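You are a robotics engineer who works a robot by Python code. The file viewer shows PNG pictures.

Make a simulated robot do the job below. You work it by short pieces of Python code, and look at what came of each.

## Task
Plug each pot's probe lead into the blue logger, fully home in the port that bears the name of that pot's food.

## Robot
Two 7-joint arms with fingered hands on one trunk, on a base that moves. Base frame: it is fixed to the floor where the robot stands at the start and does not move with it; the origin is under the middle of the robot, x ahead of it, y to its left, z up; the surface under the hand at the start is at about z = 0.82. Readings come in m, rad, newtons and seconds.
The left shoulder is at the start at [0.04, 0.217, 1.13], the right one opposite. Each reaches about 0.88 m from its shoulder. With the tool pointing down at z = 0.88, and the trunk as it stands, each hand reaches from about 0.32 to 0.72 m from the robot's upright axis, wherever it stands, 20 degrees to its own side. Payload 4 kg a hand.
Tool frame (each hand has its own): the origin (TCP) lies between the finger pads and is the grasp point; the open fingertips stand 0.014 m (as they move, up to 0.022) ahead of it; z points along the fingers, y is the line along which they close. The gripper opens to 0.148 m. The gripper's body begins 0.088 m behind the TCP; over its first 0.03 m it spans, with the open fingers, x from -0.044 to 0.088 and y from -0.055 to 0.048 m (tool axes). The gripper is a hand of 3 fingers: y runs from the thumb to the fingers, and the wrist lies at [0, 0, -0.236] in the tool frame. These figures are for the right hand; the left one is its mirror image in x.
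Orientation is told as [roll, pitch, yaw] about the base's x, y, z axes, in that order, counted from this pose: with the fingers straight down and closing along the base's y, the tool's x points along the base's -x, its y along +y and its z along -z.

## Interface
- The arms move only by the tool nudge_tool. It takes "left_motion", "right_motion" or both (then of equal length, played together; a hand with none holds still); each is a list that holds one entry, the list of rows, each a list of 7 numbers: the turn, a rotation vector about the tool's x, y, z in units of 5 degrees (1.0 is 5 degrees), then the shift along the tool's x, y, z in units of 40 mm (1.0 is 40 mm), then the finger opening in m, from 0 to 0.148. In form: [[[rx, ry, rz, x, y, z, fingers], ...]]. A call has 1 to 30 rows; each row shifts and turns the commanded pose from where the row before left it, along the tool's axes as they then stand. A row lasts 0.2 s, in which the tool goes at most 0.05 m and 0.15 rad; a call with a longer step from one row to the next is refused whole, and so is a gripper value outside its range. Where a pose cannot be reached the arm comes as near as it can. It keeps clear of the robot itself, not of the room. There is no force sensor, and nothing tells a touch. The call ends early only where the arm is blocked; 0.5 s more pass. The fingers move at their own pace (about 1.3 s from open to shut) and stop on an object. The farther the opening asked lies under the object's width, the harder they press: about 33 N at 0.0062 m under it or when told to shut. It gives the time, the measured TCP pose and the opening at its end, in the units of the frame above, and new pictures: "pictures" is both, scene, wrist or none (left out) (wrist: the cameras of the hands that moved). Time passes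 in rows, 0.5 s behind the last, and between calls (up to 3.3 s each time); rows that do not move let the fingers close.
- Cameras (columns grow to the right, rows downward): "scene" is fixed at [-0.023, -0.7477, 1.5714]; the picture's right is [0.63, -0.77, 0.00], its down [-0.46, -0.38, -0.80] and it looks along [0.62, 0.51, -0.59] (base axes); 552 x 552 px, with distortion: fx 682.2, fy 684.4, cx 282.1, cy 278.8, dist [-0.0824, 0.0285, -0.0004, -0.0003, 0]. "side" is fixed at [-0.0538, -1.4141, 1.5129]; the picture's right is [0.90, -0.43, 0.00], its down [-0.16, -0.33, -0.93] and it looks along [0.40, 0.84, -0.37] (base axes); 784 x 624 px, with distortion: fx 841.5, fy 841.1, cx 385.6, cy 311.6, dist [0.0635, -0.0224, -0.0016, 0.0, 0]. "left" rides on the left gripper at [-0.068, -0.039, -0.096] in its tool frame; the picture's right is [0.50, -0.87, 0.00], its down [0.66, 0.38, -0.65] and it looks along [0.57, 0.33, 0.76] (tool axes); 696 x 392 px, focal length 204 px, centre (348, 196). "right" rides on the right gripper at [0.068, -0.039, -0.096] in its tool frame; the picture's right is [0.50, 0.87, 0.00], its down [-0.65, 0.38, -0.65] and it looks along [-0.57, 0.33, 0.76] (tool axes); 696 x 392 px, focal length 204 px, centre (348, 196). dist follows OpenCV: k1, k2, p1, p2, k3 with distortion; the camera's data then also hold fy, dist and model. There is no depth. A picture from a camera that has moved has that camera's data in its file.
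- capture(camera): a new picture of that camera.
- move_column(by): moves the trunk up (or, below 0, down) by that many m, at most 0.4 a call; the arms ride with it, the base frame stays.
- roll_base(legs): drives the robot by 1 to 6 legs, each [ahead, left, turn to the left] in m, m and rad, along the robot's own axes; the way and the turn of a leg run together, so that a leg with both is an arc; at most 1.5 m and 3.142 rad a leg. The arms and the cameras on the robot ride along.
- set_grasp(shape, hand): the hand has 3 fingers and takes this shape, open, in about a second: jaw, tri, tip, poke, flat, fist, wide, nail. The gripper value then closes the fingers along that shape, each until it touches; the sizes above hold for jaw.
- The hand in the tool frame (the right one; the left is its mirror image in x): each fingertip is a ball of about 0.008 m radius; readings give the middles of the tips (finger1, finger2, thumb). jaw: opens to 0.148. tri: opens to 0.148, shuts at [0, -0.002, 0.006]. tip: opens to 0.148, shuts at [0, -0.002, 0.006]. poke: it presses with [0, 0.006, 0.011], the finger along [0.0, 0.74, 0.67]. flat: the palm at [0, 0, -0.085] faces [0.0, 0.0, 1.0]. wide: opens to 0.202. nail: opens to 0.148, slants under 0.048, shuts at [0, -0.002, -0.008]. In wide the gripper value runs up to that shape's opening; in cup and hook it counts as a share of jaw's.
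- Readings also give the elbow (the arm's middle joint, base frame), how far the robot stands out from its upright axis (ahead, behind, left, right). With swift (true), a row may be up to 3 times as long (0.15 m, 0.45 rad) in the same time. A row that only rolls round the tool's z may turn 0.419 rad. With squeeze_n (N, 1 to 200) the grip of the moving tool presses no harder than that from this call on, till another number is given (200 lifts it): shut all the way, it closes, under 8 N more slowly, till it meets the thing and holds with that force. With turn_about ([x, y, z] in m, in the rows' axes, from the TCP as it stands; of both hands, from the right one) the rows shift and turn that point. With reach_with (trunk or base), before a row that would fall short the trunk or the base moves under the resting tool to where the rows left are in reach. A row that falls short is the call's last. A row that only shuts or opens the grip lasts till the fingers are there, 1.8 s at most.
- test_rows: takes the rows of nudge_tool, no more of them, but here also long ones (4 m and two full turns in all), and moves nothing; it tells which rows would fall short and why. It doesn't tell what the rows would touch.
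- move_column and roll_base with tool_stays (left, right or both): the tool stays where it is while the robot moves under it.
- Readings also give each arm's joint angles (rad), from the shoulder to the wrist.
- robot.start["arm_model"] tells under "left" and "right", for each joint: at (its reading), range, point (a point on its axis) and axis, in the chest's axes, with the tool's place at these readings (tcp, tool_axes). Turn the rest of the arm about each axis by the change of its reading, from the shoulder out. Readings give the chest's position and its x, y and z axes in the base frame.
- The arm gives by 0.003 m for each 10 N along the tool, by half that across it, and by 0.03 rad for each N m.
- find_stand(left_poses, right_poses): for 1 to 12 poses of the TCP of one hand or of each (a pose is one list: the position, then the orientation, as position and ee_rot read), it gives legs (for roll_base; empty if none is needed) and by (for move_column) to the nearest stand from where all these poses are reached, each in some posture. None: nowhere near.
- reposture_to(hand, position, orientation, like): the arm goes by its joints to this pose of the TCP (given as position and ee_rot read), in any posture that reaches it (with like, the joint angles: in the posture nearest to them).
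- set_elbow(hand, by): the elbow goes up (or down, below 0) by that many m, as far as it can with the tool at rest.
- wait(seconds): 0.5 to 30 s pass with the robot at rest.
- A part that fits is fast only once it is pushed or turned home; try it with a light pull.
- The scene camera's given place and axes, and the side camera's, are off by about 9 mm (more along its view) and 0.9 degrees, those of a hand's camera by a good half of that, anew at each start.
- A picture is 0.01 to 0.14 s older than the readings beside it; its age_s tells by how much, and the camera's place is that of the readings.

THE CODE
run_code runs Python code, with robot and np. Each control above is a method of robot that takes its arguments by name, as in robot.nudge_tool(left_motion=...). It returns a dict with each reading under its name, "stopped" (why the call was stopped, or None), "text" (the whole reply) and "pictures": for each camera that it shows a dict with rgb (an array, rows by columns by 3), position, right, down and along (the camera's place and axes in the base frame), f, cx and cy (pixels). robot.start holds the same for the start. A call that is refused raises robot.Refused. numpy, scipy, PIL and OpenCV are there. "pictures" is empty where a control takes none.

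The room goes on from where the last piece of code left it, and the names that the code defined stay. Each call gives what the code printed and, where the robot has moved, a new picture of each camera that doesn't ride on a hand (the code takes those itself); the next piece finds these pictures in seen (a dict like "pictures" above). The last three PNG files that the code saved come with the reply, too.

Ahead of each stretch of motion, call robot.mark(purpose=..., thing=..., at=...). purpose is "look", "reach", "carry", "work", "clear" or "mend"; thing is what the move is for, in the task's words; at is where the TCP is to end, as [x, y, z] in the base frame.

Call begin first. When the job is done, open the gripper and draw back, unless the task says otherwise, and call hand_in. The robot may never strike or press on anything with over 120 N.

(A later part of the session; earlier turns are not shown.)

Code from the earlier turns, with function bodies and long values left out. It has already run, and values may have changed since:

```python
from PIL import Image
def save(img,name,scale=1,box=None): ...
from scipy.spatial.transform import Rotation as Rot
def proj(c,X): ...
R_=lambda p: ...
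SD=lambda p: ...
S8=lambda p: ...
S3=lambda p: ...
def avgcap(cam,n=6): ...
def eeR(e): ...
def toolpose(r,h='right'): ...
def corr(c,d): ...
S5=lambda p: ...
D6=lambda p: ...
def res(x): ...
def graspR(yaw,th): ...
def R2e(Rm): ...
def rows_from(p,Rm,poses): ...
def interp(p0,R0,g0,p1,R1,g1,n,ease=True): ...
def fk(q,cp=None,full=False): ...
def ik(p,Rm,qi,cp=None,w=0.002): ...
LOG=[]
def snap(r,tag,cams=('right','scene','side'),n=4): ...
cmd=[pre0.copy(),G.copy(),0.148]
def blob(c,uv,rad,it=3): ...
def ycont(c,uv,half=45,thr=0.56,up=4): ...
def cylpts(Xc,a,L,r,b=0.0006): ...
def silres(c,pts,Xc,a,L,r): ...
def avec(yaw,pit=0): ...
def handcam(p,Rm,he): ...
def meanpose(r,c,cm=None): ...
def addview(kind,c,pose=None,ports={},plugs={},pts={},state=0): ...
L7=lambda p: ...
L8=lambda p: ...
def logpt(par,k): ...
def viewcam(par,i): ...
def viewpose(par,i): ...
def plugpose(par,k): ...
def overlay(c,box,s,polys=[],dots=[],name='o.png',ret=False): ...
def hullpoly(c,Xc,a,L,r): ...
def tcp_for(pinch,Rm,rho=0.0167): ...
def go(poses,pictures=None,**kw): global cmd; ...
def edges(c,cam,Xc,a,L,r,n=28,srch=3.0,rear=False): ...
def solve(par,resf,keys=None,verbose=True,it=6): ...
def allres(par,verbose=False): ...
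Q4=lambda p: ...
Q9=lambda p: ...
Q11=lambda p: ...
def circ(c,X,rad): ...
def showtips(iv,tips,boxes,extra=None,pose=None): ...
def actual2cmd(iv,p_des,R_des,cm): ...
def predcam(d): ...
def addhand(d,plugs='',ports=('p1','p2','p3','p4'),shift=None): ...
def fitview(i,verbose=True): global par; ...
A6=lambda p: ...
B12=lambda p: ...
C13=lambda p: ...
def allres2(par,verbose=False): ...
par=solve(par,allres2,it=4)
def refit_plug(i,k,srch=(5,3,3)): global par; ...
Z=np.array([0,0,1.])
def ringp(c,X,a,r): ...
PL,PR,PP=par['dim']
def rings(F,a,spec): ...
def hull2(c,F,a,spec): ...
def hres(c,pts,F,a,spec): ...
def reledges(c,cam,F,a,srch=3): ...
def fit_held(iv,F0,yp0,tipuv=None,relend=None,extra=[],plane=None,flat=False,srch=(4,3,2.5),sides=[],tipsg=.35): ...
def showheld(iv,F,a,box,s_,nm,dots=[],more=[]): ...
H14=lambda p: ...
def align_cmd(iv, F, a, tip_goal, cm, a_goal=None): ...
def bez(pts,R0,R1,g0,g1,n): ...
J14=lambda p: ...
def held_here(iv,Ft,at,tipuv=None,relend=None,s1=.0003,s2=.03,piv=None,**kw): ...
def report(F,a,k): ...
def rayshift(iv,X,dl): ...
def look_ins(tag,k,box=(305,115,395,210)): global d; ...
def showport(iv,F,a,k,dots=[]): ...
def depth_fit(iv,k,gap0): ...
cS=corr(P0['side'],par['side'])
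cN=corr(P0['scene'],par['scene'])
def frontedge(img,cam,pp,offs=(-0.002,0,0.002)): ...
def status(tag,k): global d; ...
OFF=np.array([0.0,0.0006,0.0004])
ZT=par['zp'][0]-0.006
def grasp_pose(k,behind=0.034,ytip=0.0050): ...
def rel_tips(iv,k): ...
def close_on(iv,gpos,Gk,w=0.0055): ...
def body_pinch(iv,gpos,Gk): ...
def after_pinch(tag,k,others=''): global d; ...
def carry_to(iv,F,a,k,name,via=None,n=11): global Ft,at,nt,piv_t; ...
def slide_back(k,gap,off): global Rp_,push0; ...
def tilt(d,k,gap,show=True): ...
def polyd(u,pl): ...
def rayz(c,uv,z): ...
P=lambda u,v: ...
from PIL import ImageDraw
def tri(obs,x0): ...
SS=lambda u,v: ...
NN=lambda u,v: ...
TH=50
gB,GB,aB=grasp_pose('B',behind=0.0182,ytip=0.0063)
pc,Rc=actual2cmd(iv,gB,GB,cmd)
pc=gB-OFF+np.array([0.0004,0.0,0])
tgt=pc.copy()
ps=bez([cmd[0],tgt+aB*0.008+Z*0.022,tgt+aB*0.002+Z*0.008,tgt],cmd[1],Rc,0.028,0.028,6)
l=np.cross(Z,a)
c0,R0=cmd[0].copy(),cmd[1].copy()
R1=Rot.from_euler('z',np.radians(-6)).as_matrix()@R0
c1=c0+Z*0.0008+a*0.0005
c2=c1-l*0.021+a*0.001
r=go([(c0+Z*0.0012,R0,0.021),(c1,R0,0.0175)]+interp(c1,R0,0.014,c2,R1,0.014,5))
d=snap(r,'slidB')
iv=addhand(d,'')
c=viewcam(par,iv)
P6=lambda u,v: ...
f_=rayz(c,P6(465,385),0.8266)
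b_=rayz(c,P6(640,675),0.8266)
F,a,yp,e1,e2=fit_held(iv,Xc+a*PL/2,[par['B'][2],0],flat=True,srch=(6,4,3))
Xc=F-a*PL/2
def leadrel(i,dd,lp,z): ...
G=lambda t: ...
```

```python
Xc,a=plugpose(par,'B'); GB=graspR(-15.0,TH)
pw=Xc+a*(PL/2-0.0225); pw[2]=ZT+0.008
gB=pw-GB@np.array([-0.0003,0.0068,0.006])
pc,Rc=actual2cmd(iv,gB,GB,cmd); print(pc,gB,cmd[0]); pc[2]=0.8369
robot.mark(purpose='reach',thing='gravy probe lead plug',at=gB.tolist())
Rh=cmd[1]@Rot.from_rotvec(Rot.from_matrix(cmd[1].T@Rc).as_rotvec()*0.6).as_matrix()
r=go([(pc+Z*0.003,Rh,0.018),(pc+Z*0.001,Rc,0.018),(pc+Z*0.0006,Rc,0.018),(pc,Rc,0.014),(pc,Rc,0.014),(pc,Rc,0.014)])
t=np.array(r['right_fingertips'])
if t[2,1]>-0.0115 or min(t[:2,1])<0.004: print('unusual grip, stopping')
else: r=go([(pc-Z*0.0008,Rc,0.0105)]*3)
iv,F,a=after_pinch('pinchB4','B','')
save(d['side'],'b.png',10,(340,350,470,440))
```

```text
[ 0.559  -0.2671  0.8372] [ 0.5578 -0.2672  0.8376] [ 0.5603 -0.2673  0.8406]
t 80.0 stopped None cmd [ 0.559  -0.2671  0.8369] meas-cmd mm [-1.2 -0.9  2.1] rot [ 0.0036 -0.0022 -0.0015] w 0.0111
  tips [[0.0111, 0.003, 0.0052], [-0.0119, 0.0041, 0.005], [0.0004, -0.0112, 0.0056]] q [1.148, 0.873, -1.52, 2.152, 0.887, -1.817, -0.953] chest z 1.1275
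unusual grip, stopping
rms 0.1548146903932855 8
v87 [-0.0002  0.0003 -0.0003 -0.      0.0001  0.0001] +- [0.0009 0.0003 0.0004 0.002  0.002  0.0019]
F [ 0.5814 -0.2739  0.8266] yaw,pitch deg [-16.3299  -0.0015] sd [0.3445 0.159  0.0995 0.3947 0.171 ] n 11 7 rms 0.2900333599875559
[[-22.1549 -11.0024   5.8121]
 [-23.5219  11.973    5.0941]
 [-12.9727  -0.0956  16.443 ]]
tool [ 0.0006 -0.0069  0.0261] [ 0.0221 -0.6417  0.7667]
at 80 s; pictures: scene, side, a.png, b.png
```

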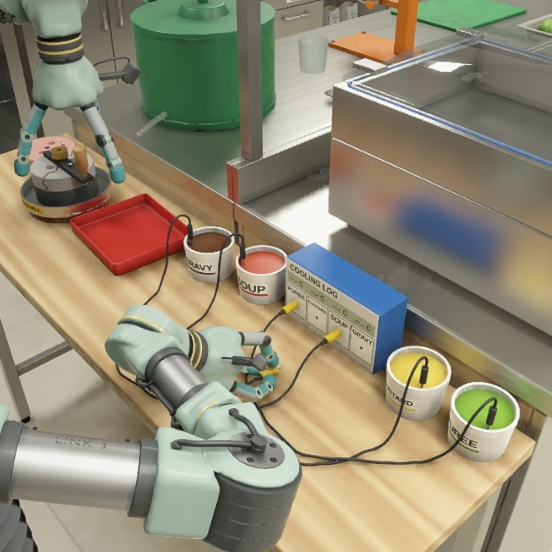

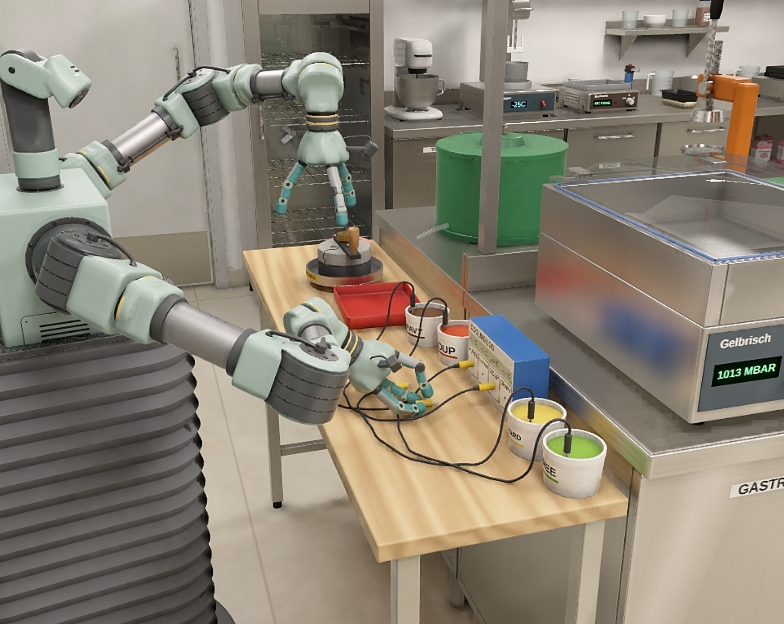

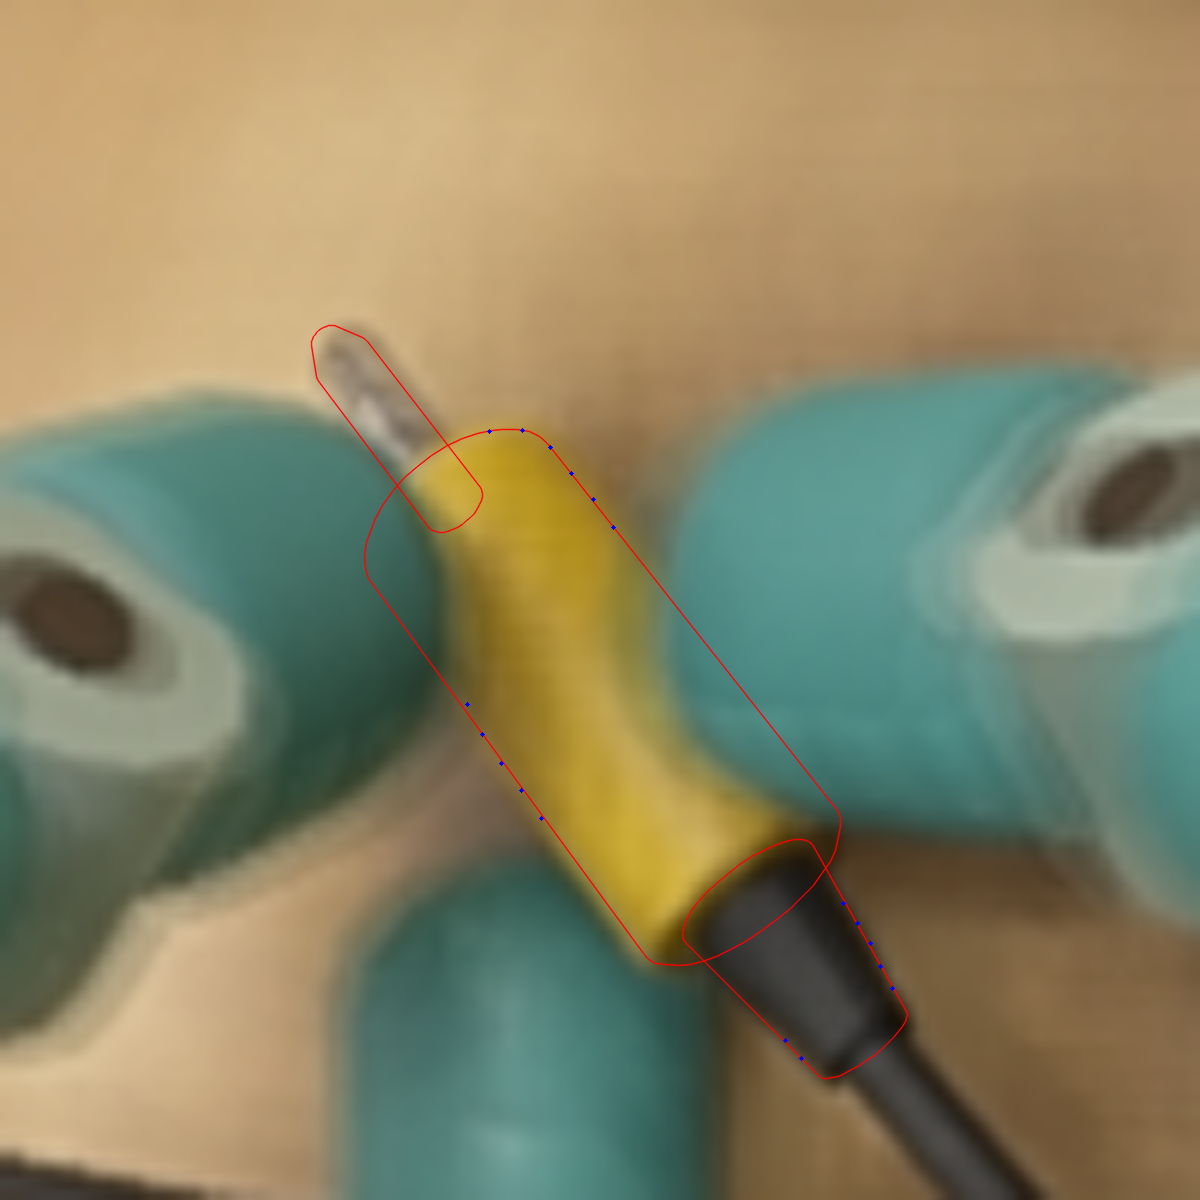

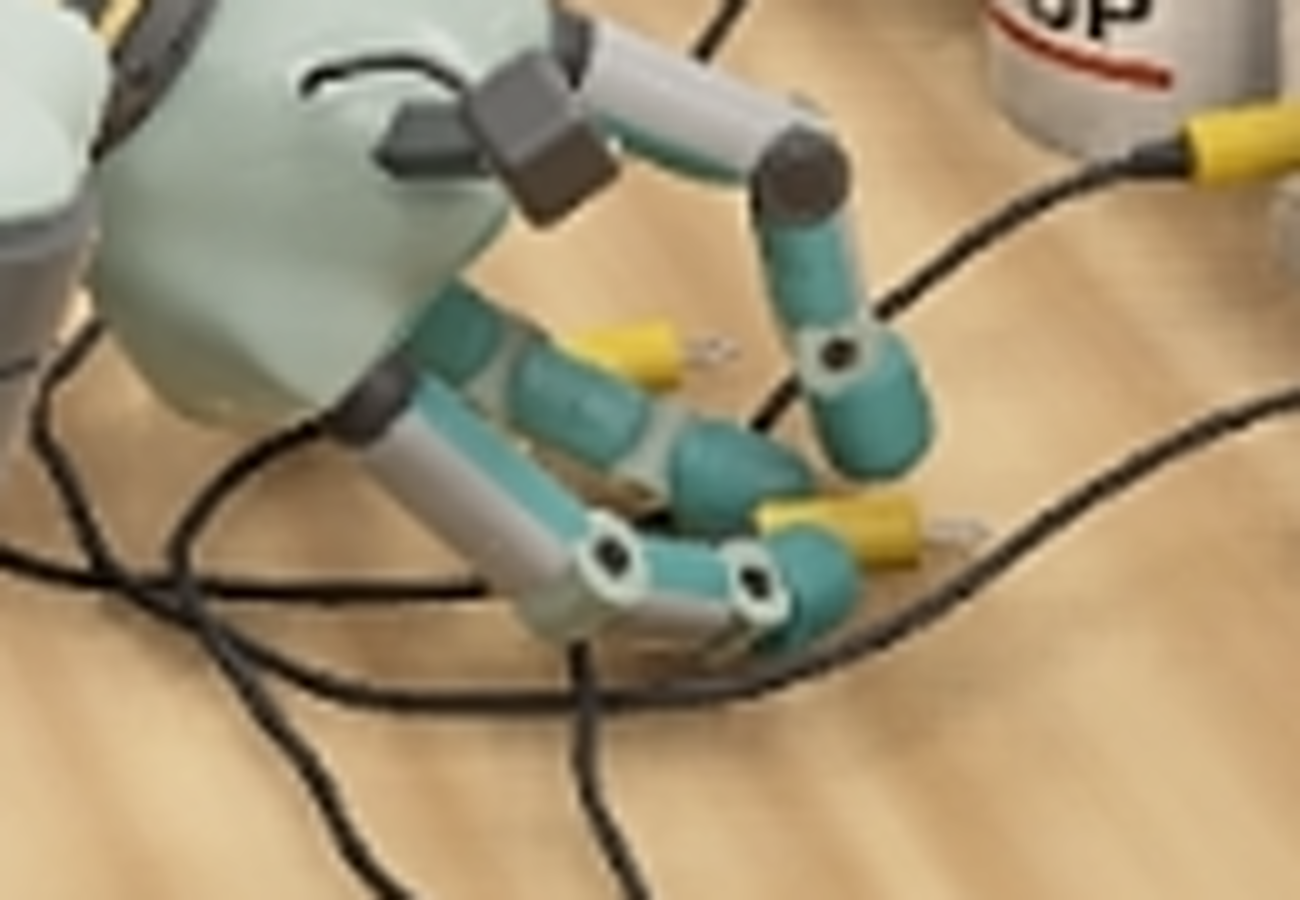

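```python
r=robot.wait(seconds=0.5); print(r['right_grip_width'],r['right_fingertips'],(toolpose(r)[0]-cmd[0])*1e3)
iv,F,a=after_pinch('pinchB5','B','')
save(d['right'],'b.png',6,(270,90,440,260))
```

```text
0.0147 [[0.013, 0.008, 0.0068], [-0.0143, 0.0071, 0.0065], [0.0, -0.0149, 0.0062]] [0.1386 0.1228 2.2   ]
rms 0.04503909473135234 8
v88 [ 0.     -0.0001  0.      0.     -0.     -0.0001] +- [0.0009 0.0003 0.0004 0.002  0.0019 0.0019]
F [ 0.5815 -0.2746  0.8266] yaw,pitch deg [-17.5641  -0.0028] sd [0.3099 0.1496 0.0997 0.3629 0.171 ] n 13 8 rms 0.24407492249165857
[[-23.4718 -12.6956   1.418 ]
 [-24.3067  14.5932   2.3209]
 [ -9.8192   0.895   19.3804]]
tool [ 0.0013 -0.0063  0.0261] [ 0.0433 -0.6408  0.7665]
at 81 s; pictures: scene, side, a.png, b.png
```

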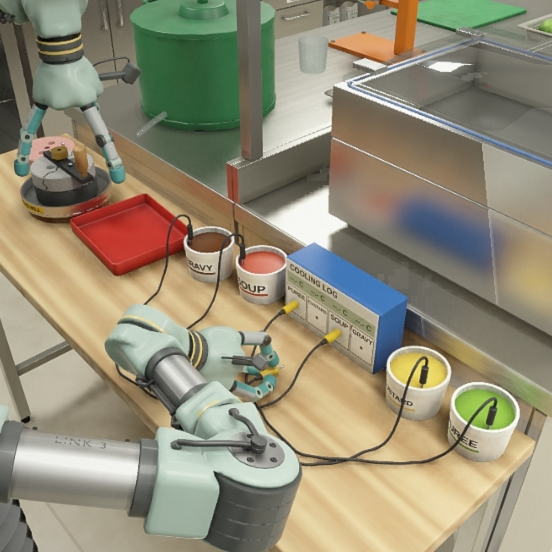

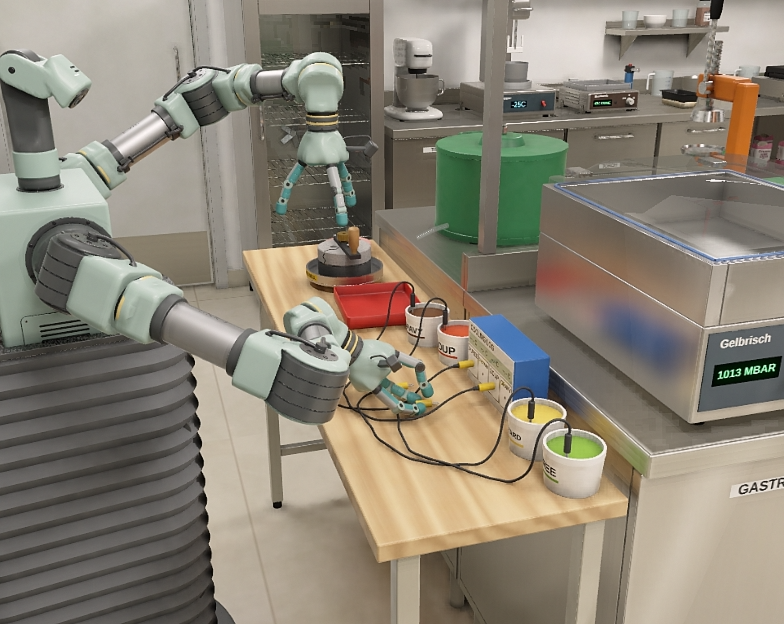

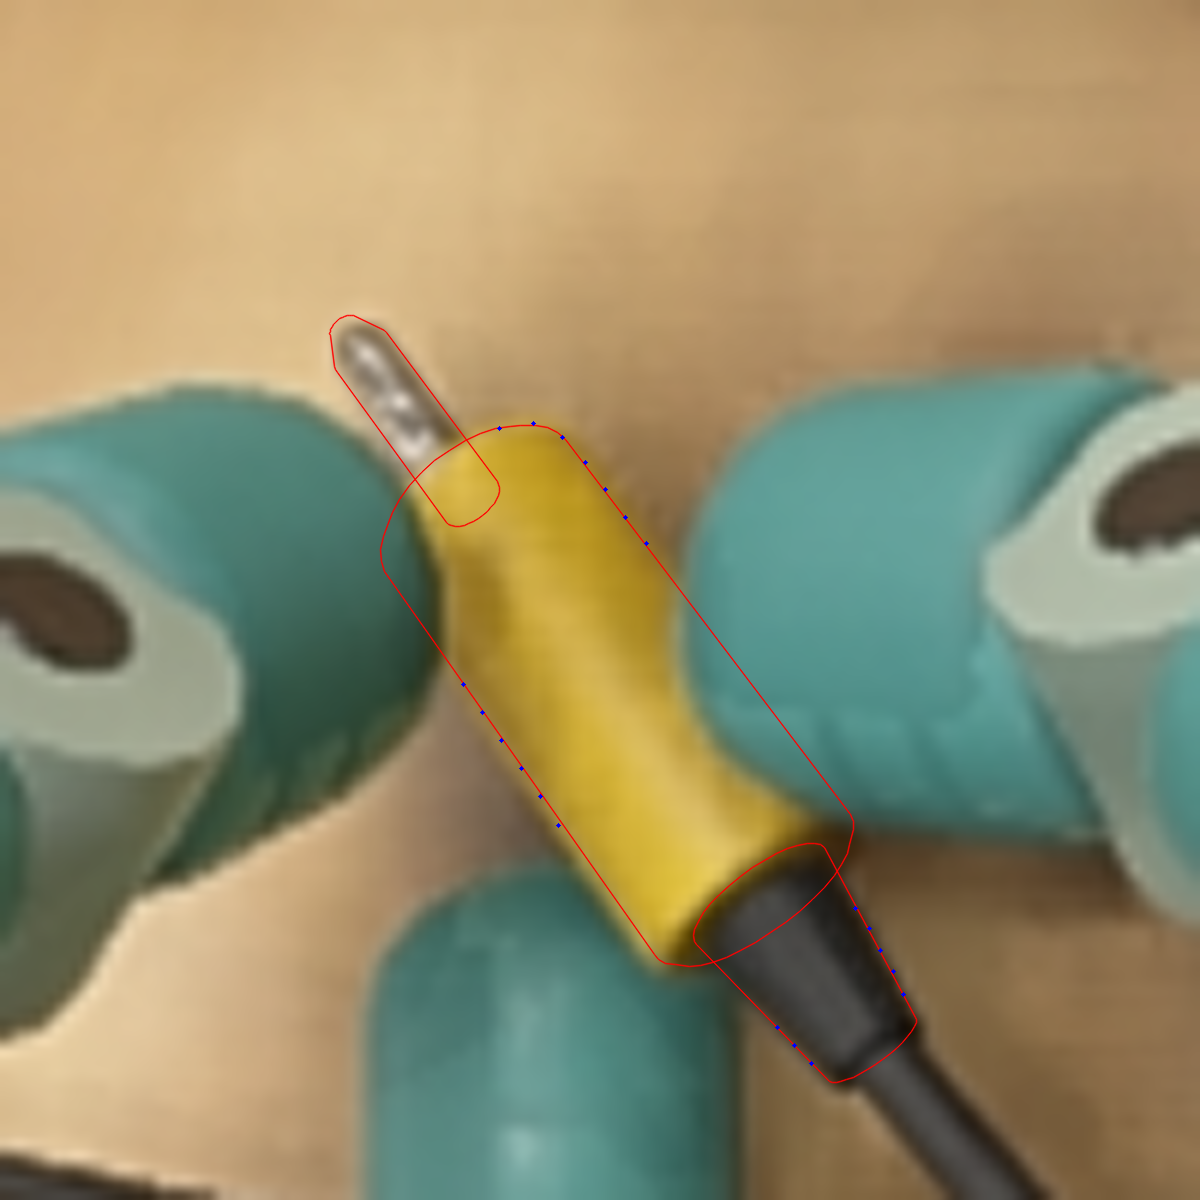

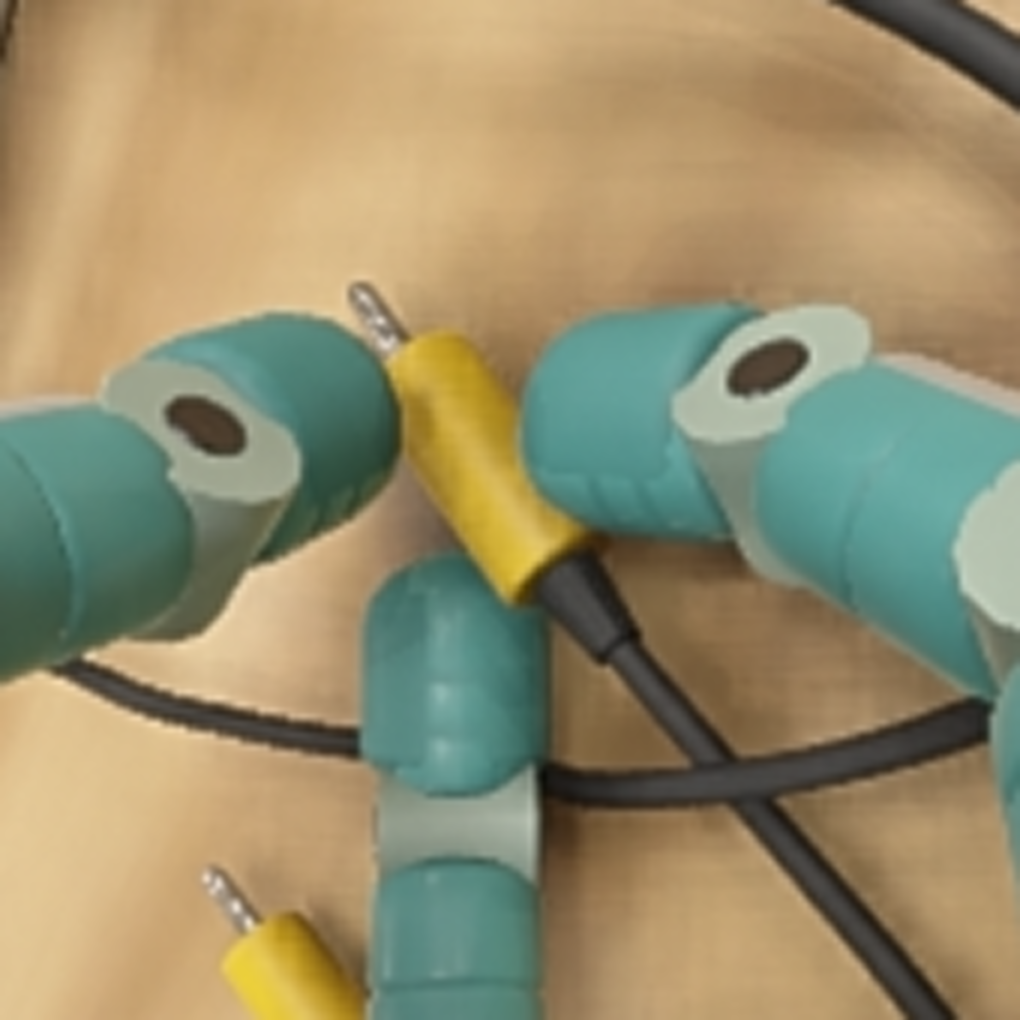

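```python
r=go([(cmd[0]-Z*0.0009,cmd[1],0.0105)]*3)
iv,F,a=after_pinch('pinchB6','B','')
print(d['right']['sd'])
```

```text
t 82.3 stopped None cmd [ 0.559  -0.2671  0.836 ] meas-cmd mm [-2.4 -0.1  0.7] rot [ 0.0036 -0.0022 -0.0015] w 0.0086
  tips [[0.0113, 0.0023, 0.0058], [-0.0105, 0.0018, 0.0051], [-0.0003, -0.0076, 0.0043]] q [1.147, 0.873, -1.52, 2.152, 0.883, -1.817, -0.951] chest z 1.1275
rms 0.05351509354709281 8
v89 [-0.      0.0001 -0.0001 -0.      0.      0.0001] +- [0.0009 0.0003 0.0004 0.002  0.0019 0.0019]
F [ 0.5821 -0.2748  0.8266] yaw,pitch deg [-15.9489  -0.0008] sd [0.3905 0.2108 0.0999 0.5325 0.171 ] n 5 4 rms 0.239984582615591
[[-22.9353 -10.3667   4.7582]
 [-23.5141  11.4271   5.582 ]
 [-17.9218   1.322   13.3056]]
tool [ 0.0013 -0.0089  0.0266] [ 0.0167 -0.6421  0.7665]
4.542917805134618
at 82 s; pictures: scene, side, a.png
```

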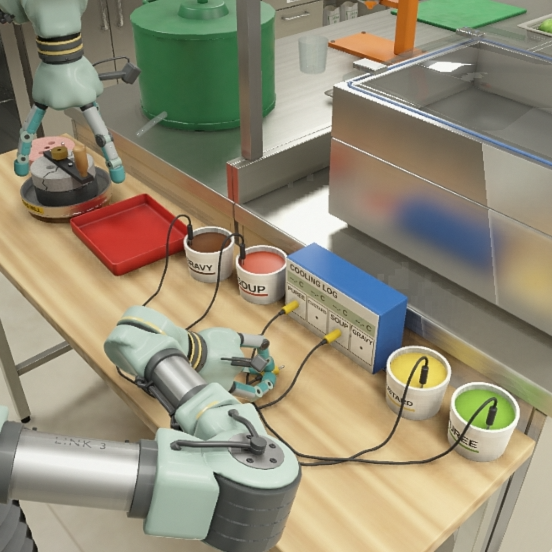

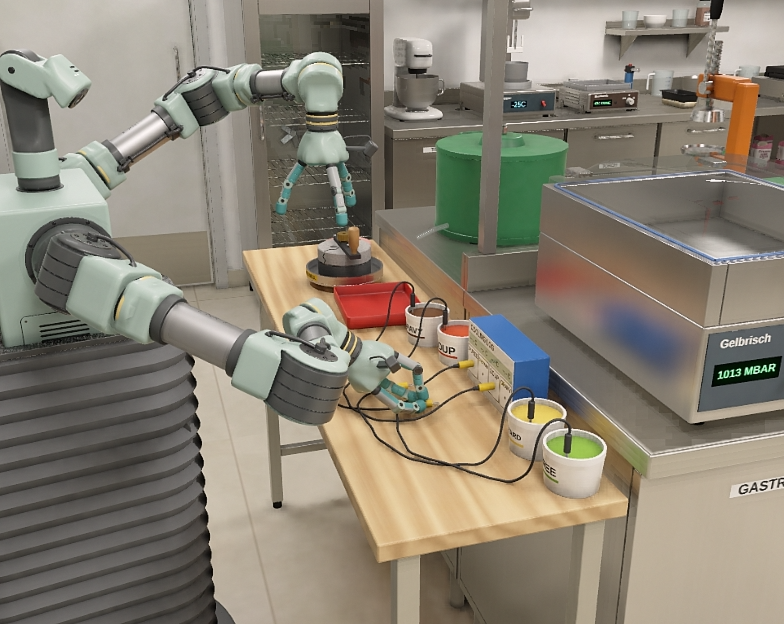

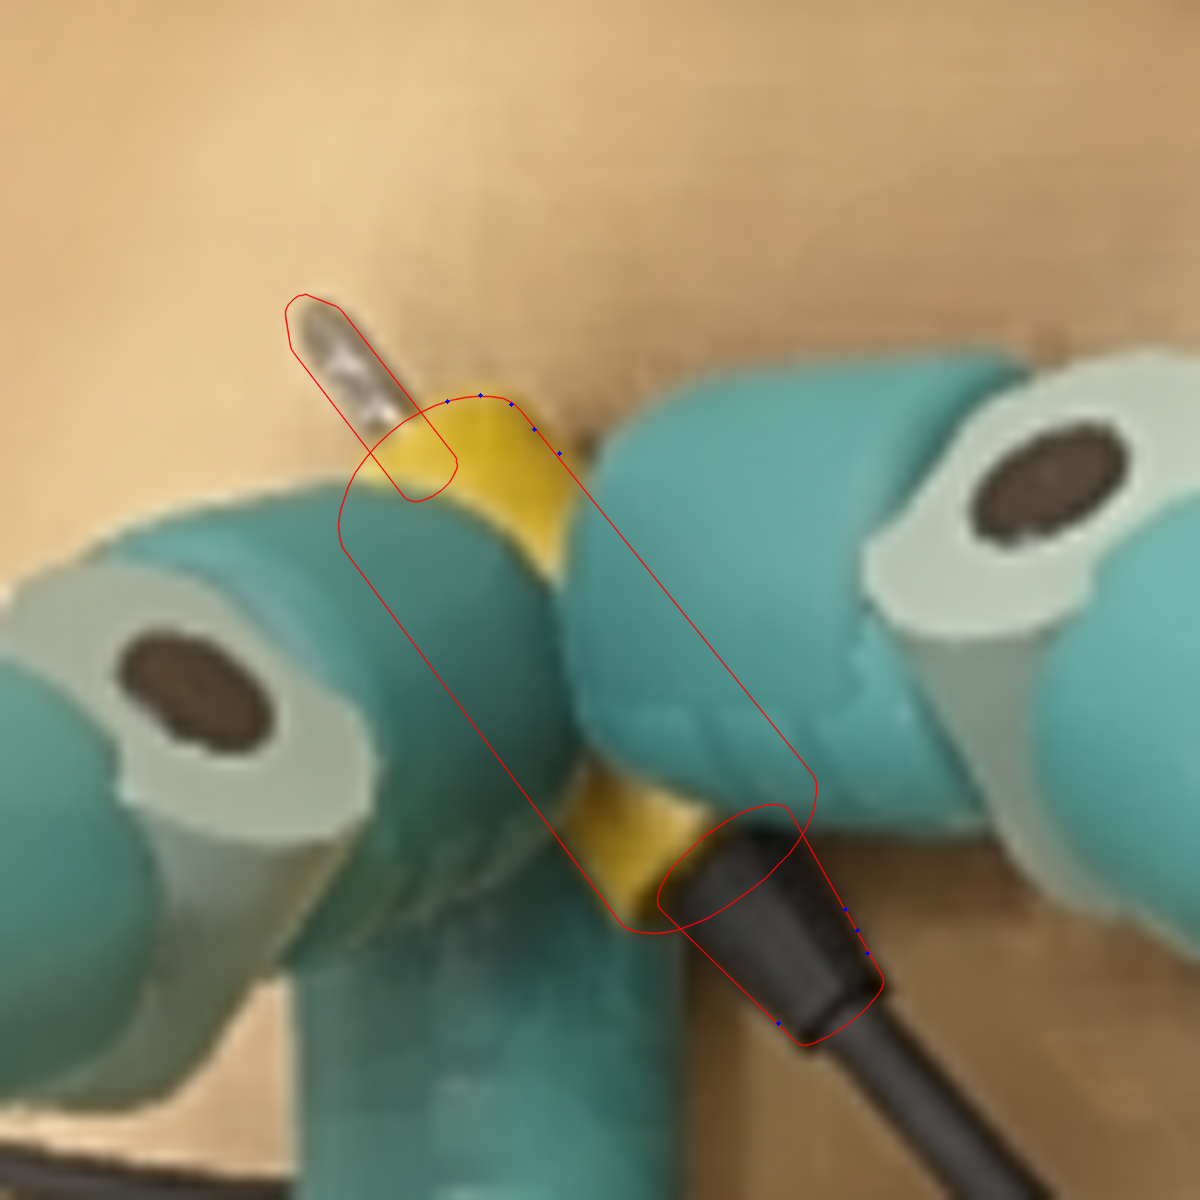

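```python
im=avgcap('right',4); save(im,'a.png',12,(300,110,400,210))
ims=avgcap('side',4); imn=avgcap('scene',4)
Xc=F-a*PL/2; t=[]
for im_,cc in((ims,cS),(imn,cN)):
    u=proj(cc,Xc).astype(int); t.append(overlay(im_,(u[0]-20,u[1]-20,u[0]+20,u[1]+16),18,[(hullpoly(cc,Xc,a,PL,PR),(255,0,0)),(hullpoly(cc,F+a*.007,a,.014,.00175),(0,255,0))],ret=True))
Image.fromarray(np.hstack(t)).save('b.png')
```

```text
at 82 s; pictures: a.png, b.png
```

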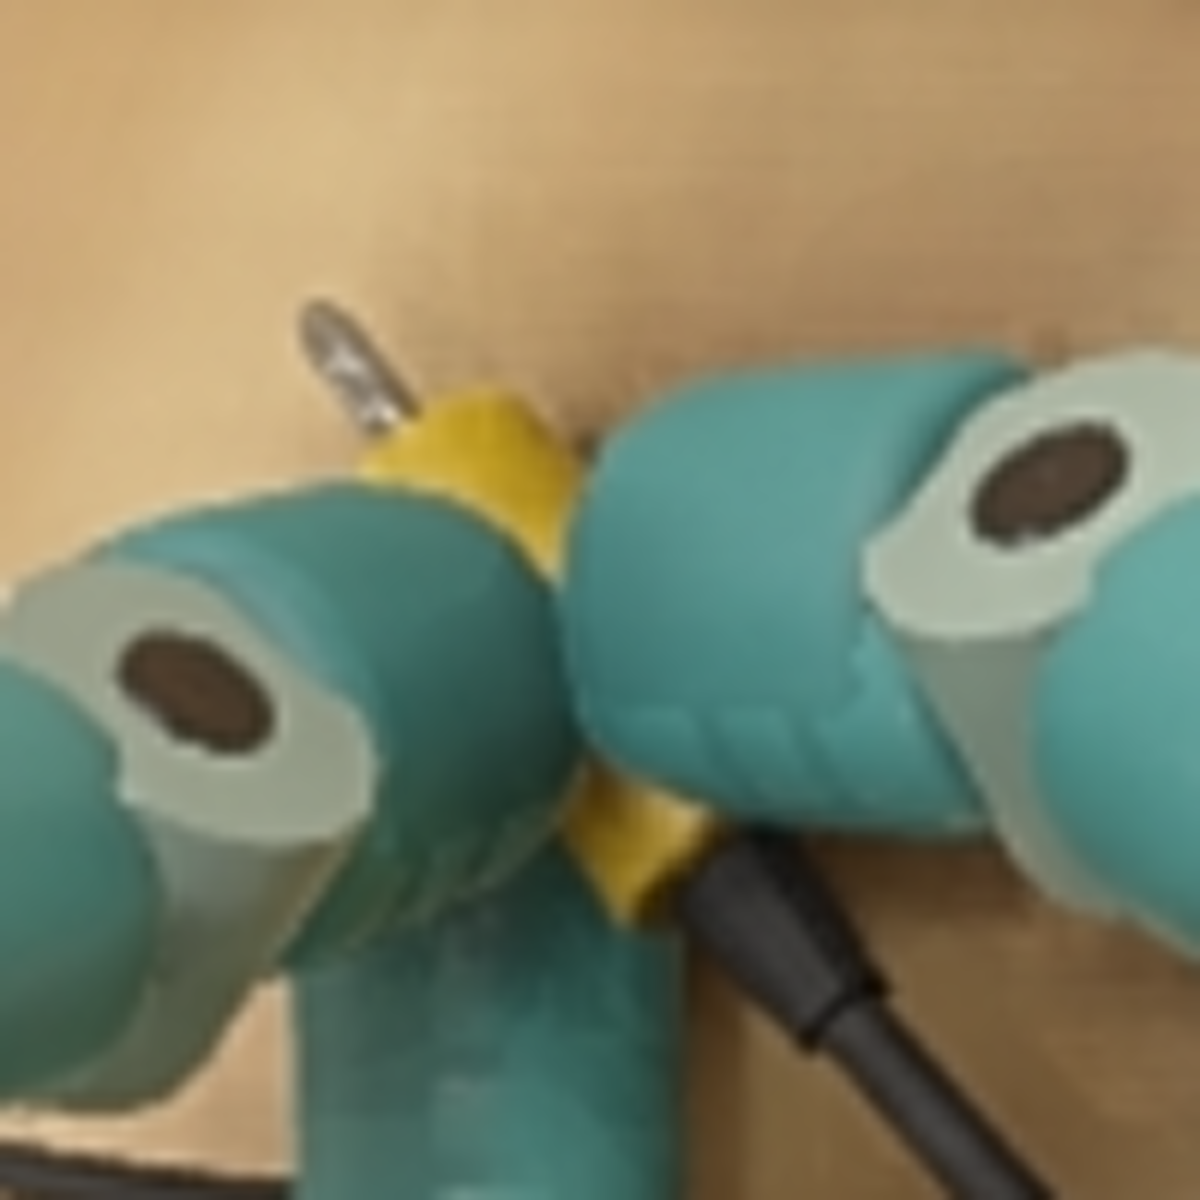

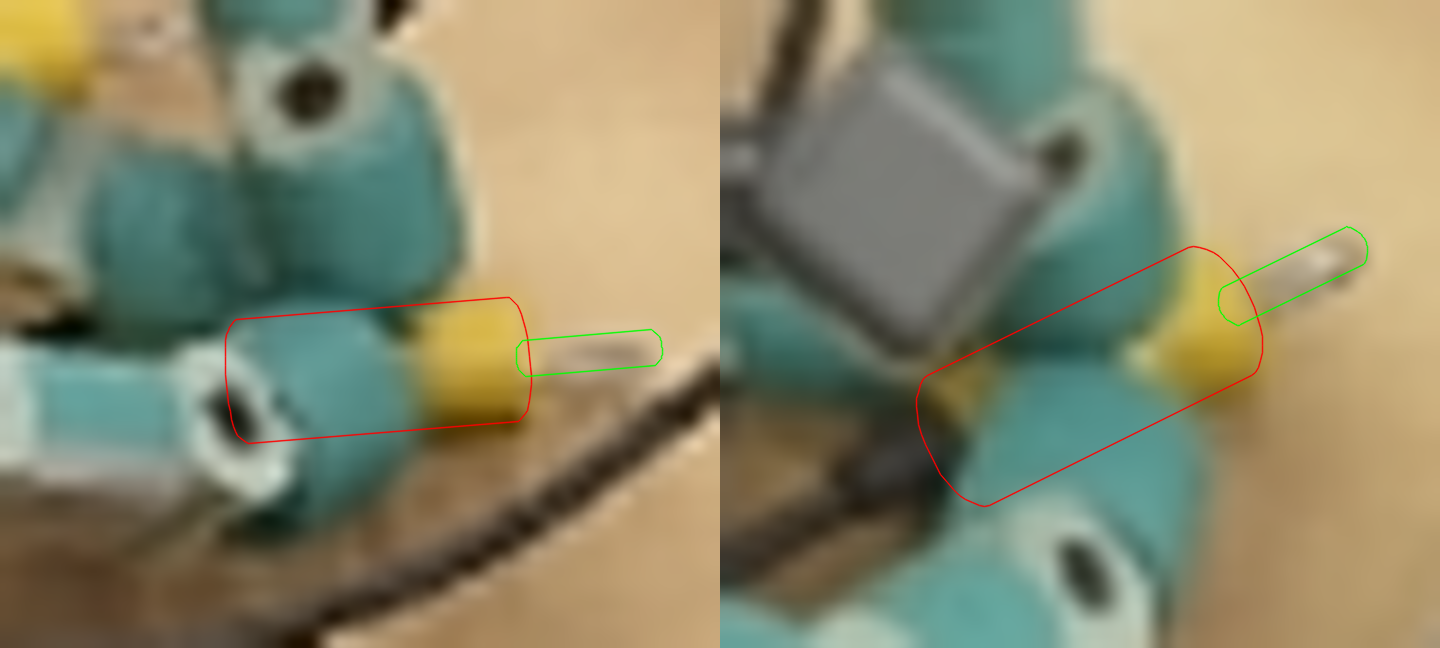

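```python
TH=55
Xc=F-a*PL/2; par['B']=np.array([Xc[0],Xc[1],np.radians(-16.5)])
gB,GB,aB=grasp_pose('B',behind=0.0212,ytip=0.0063)
gB=gB+GB[:,0]*0.001
_,Rc=actual2cmd(iv,gB,GB,cmd); pc=gB+np.array([0.0012,0.0001,0]); pc[2]=0.8369; print(pc,gB,cmd[0])
robot.mark(purpose='mend',thing='gravy probe lead plug',at=gB.tolist())
c0,R0=cmd[0].copy(),cmd[1].copy()
Rt=lambda t:R0@Rot.from_rotvec(Rot.from_matrix(R0.T@Rc).as_rotvec()*t).as_matrix()
r=go([(c0+Z*0.002,R0,0.0185),(c0*.5+pc*.5+Z*0.0025,Rt(.5),0.0185),(pc+Z*0.0018,Rc,0.0185),(pc+Z*0.001,Rc,0.0185)]+[(pc,Rc,0.014)]*6)
iv,F,a=after_pinch('pinchB7','B','')
print(d['right']['sd']); save(d['right'],'b.png',6,(270,90,440,260))
```

```text
[ 0.5616 -0.2686  0.8369] [ 0.5604 -0.2687  0.8372] [ 0.559  -0.2671  0.836 ]
t 84.9 stopped None cmd [ 0.5616 -0.2686  0.8369] meas-cmd mm [-0.4 -0.3  1. ] rot [-0.0008 -0.0016  0.0001] w 0.0142
  tips [[0.0129, 0.0086, 0.0056], [-0.013, 0.0058, 0.0049], [0.0006, -0.014, 0.0058]] q [1.11, 0.853, -1.529, 2.152, 0.782, -1.874, -0.885] chest z 1.1275
rms 0.11801664063952276 8
v90 [ 0.0001 -0.0003  0.0002  0.     -0.0001 -0.0001] +- [0.0009 0.0003 0.0004 0.002  0.002  0.0019]
F [ 0.5856 -0.2763  0.8266] yaw,pitch deg [-16.2157   0.0009] sd [0.374  0.1565 0.1002 0.408  0.171 ] n 12 7 rms 0.32811456199869765
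[[-25.4496 -12.1763   1.6267]
 [-24.2333  13.7221   4.2596]
 [-12.2398   0.0743  19.9985]]
tool [ 0.0005 -0.0046  0.0273] [-0.0071 -0.5734  0.8193]
6.075711524562006
at 85 s; pictures: scene, side, a.png, b.png
```

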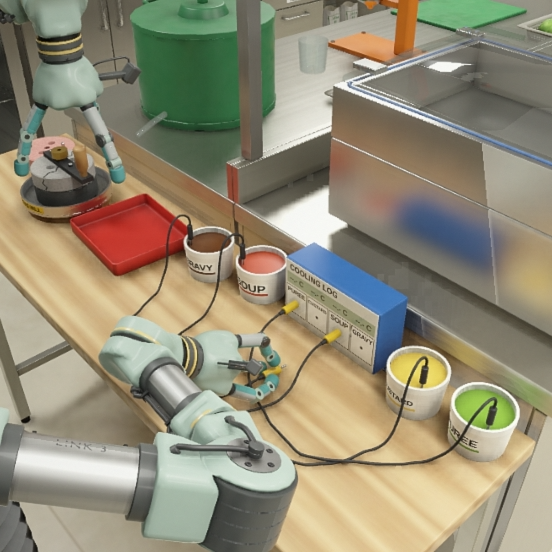

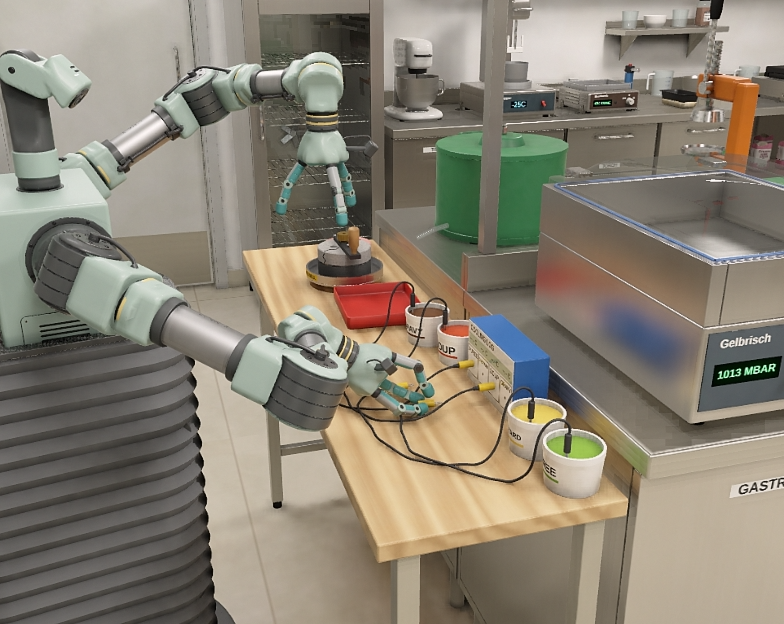

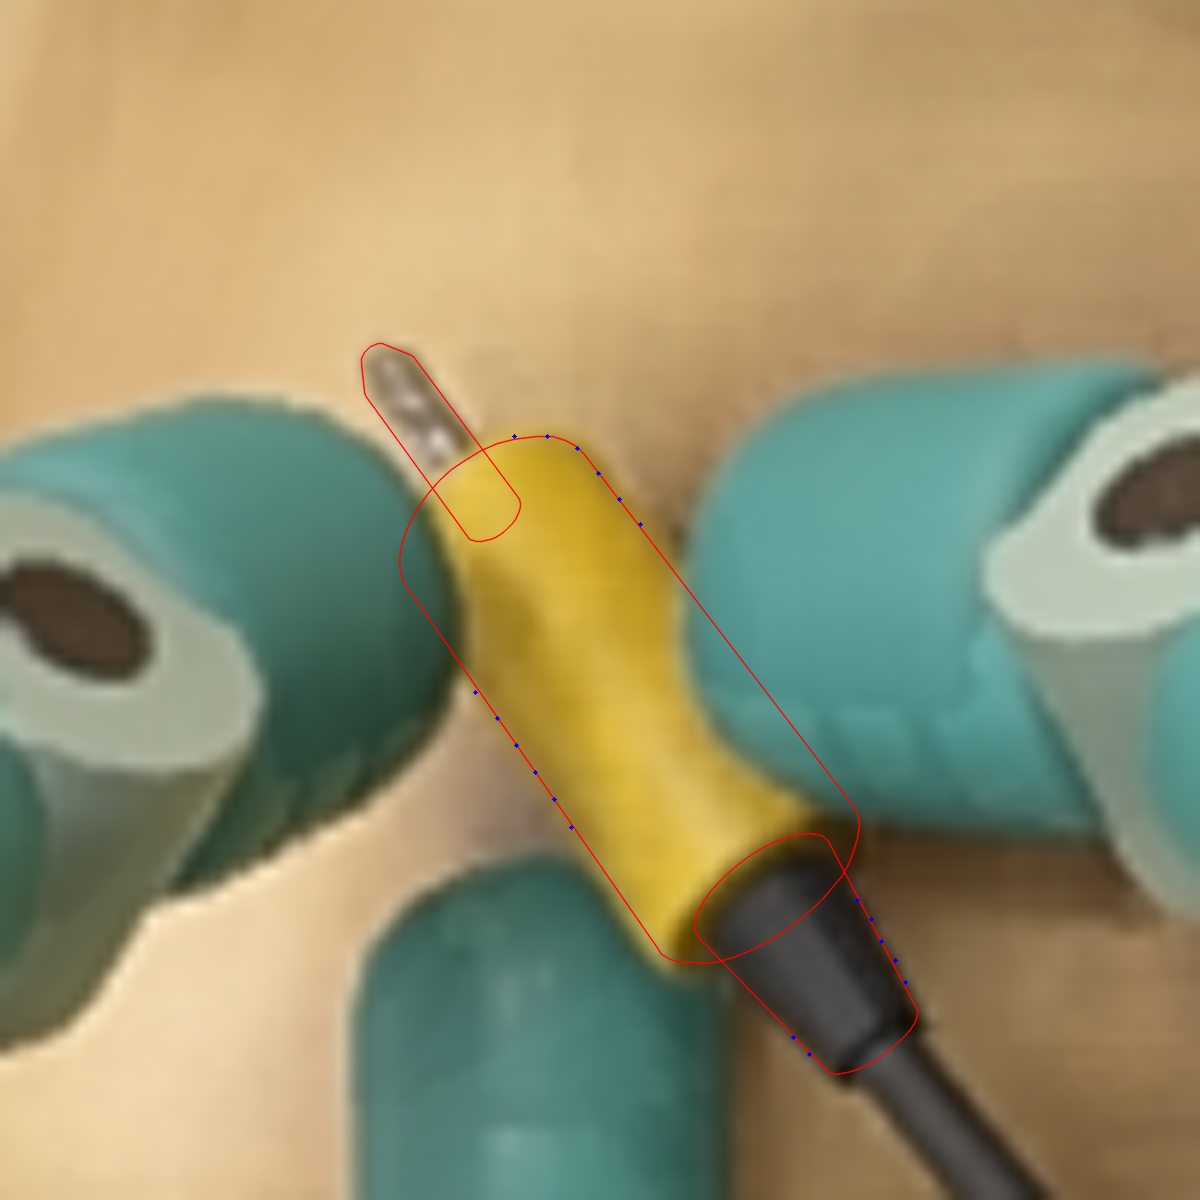

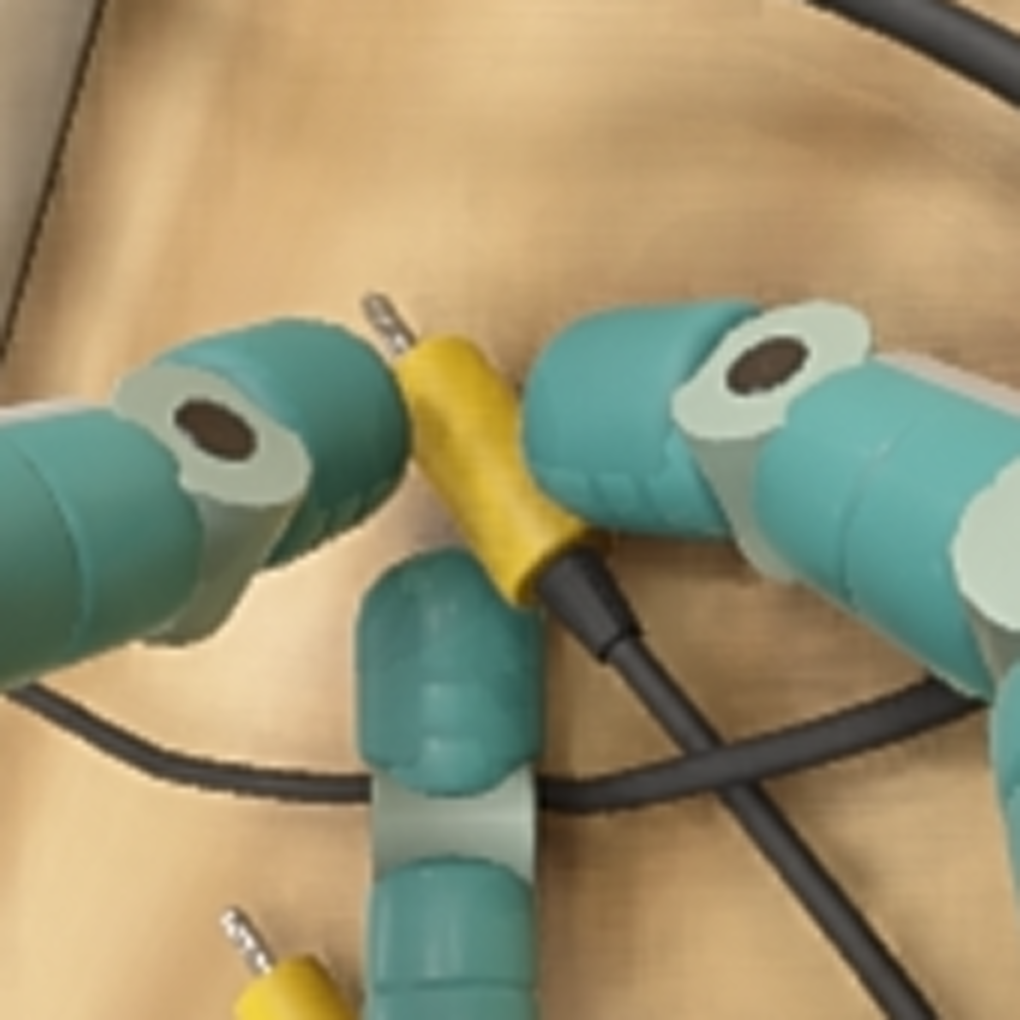

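```python
r=go([(cmd[0]-Z*0.001+a*0.0004,cmd[1],0.0105)]*4)
iv,F,a=after_pinch('pinchB8','B','')
print(d['right']['sd'])
def tilecmp(tags,name='b.png'):
    tiles=[]
    for tag in tags:
        dd=[x for x in LOG if x['tag']==tag][-1]
        im=Image.fromarray(np.clip(dd['right']['rgb'],0,255).astype(np.uint8)).crop((315,130,390,205)).resize((450,450),Image.BICUBIC)
        dr=ImageDraw.Draw(im); dr.text((4,4),tag,fill=(255,0,0))
        for x in range(320,390,10): dr.line([((x-315)*6,0),((x-315)*6,450)],fill=(255,255,255),width=1)
        for y in range(140,205,10): dr.line([(0,(y-130)*6),(450,(y-130)*6)],fill=(255,255,255),width=1)
        tiles.append(np.array(im))
    Image.fromarray(np.hstack(tiles)).save(name)
tilecmp(['grip3C','grip2D','pinchB3','pinchB8'])
```

```text
t 86.4 stopped None cmd [ 0.562  -0.2687  0.8359] meas-cmd mm [-1.2  0.1  0.6] rot [ 0.0022  0.0017 -0.001 ] w 0.0096
  tips [[0.0101, 0.0017, 0.0046], [-0.0108, 0.0007, 0.0043], [0.0005, -0.0048, 0.0025]] q [1.107, 0.853, -1.531, 2.152, 0.78, -1.874, -0.883] chest z 1.1275
rms 0.14599542551556596 8
v91 [-0.0001  0.     -0.0004  0.      0.0002  0.    ] +- [0.0009 0.0003 0.0004 0.002  0.002  0.0019]
F [ 0.585  -0.2764  0.8266] yaw,pitch deg [-18.3457  -0.0004] sd [0.5754 0.2614 0.1    0.7846 0.171 ] n 3 3 rms 0.18410822977261343
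[[-22.6897 -10.0133   5.9901]
 [-22.9868  10.8881   6.9599]
 [-20.9543  -0.3505  12.5045]]
tool [ 0.0008 -0.0066  0.0268] [ 0.03   -0.5754  0.8173]
2.384919019298386
at 86 s; pictures: scene, side, a.png, b.png
```

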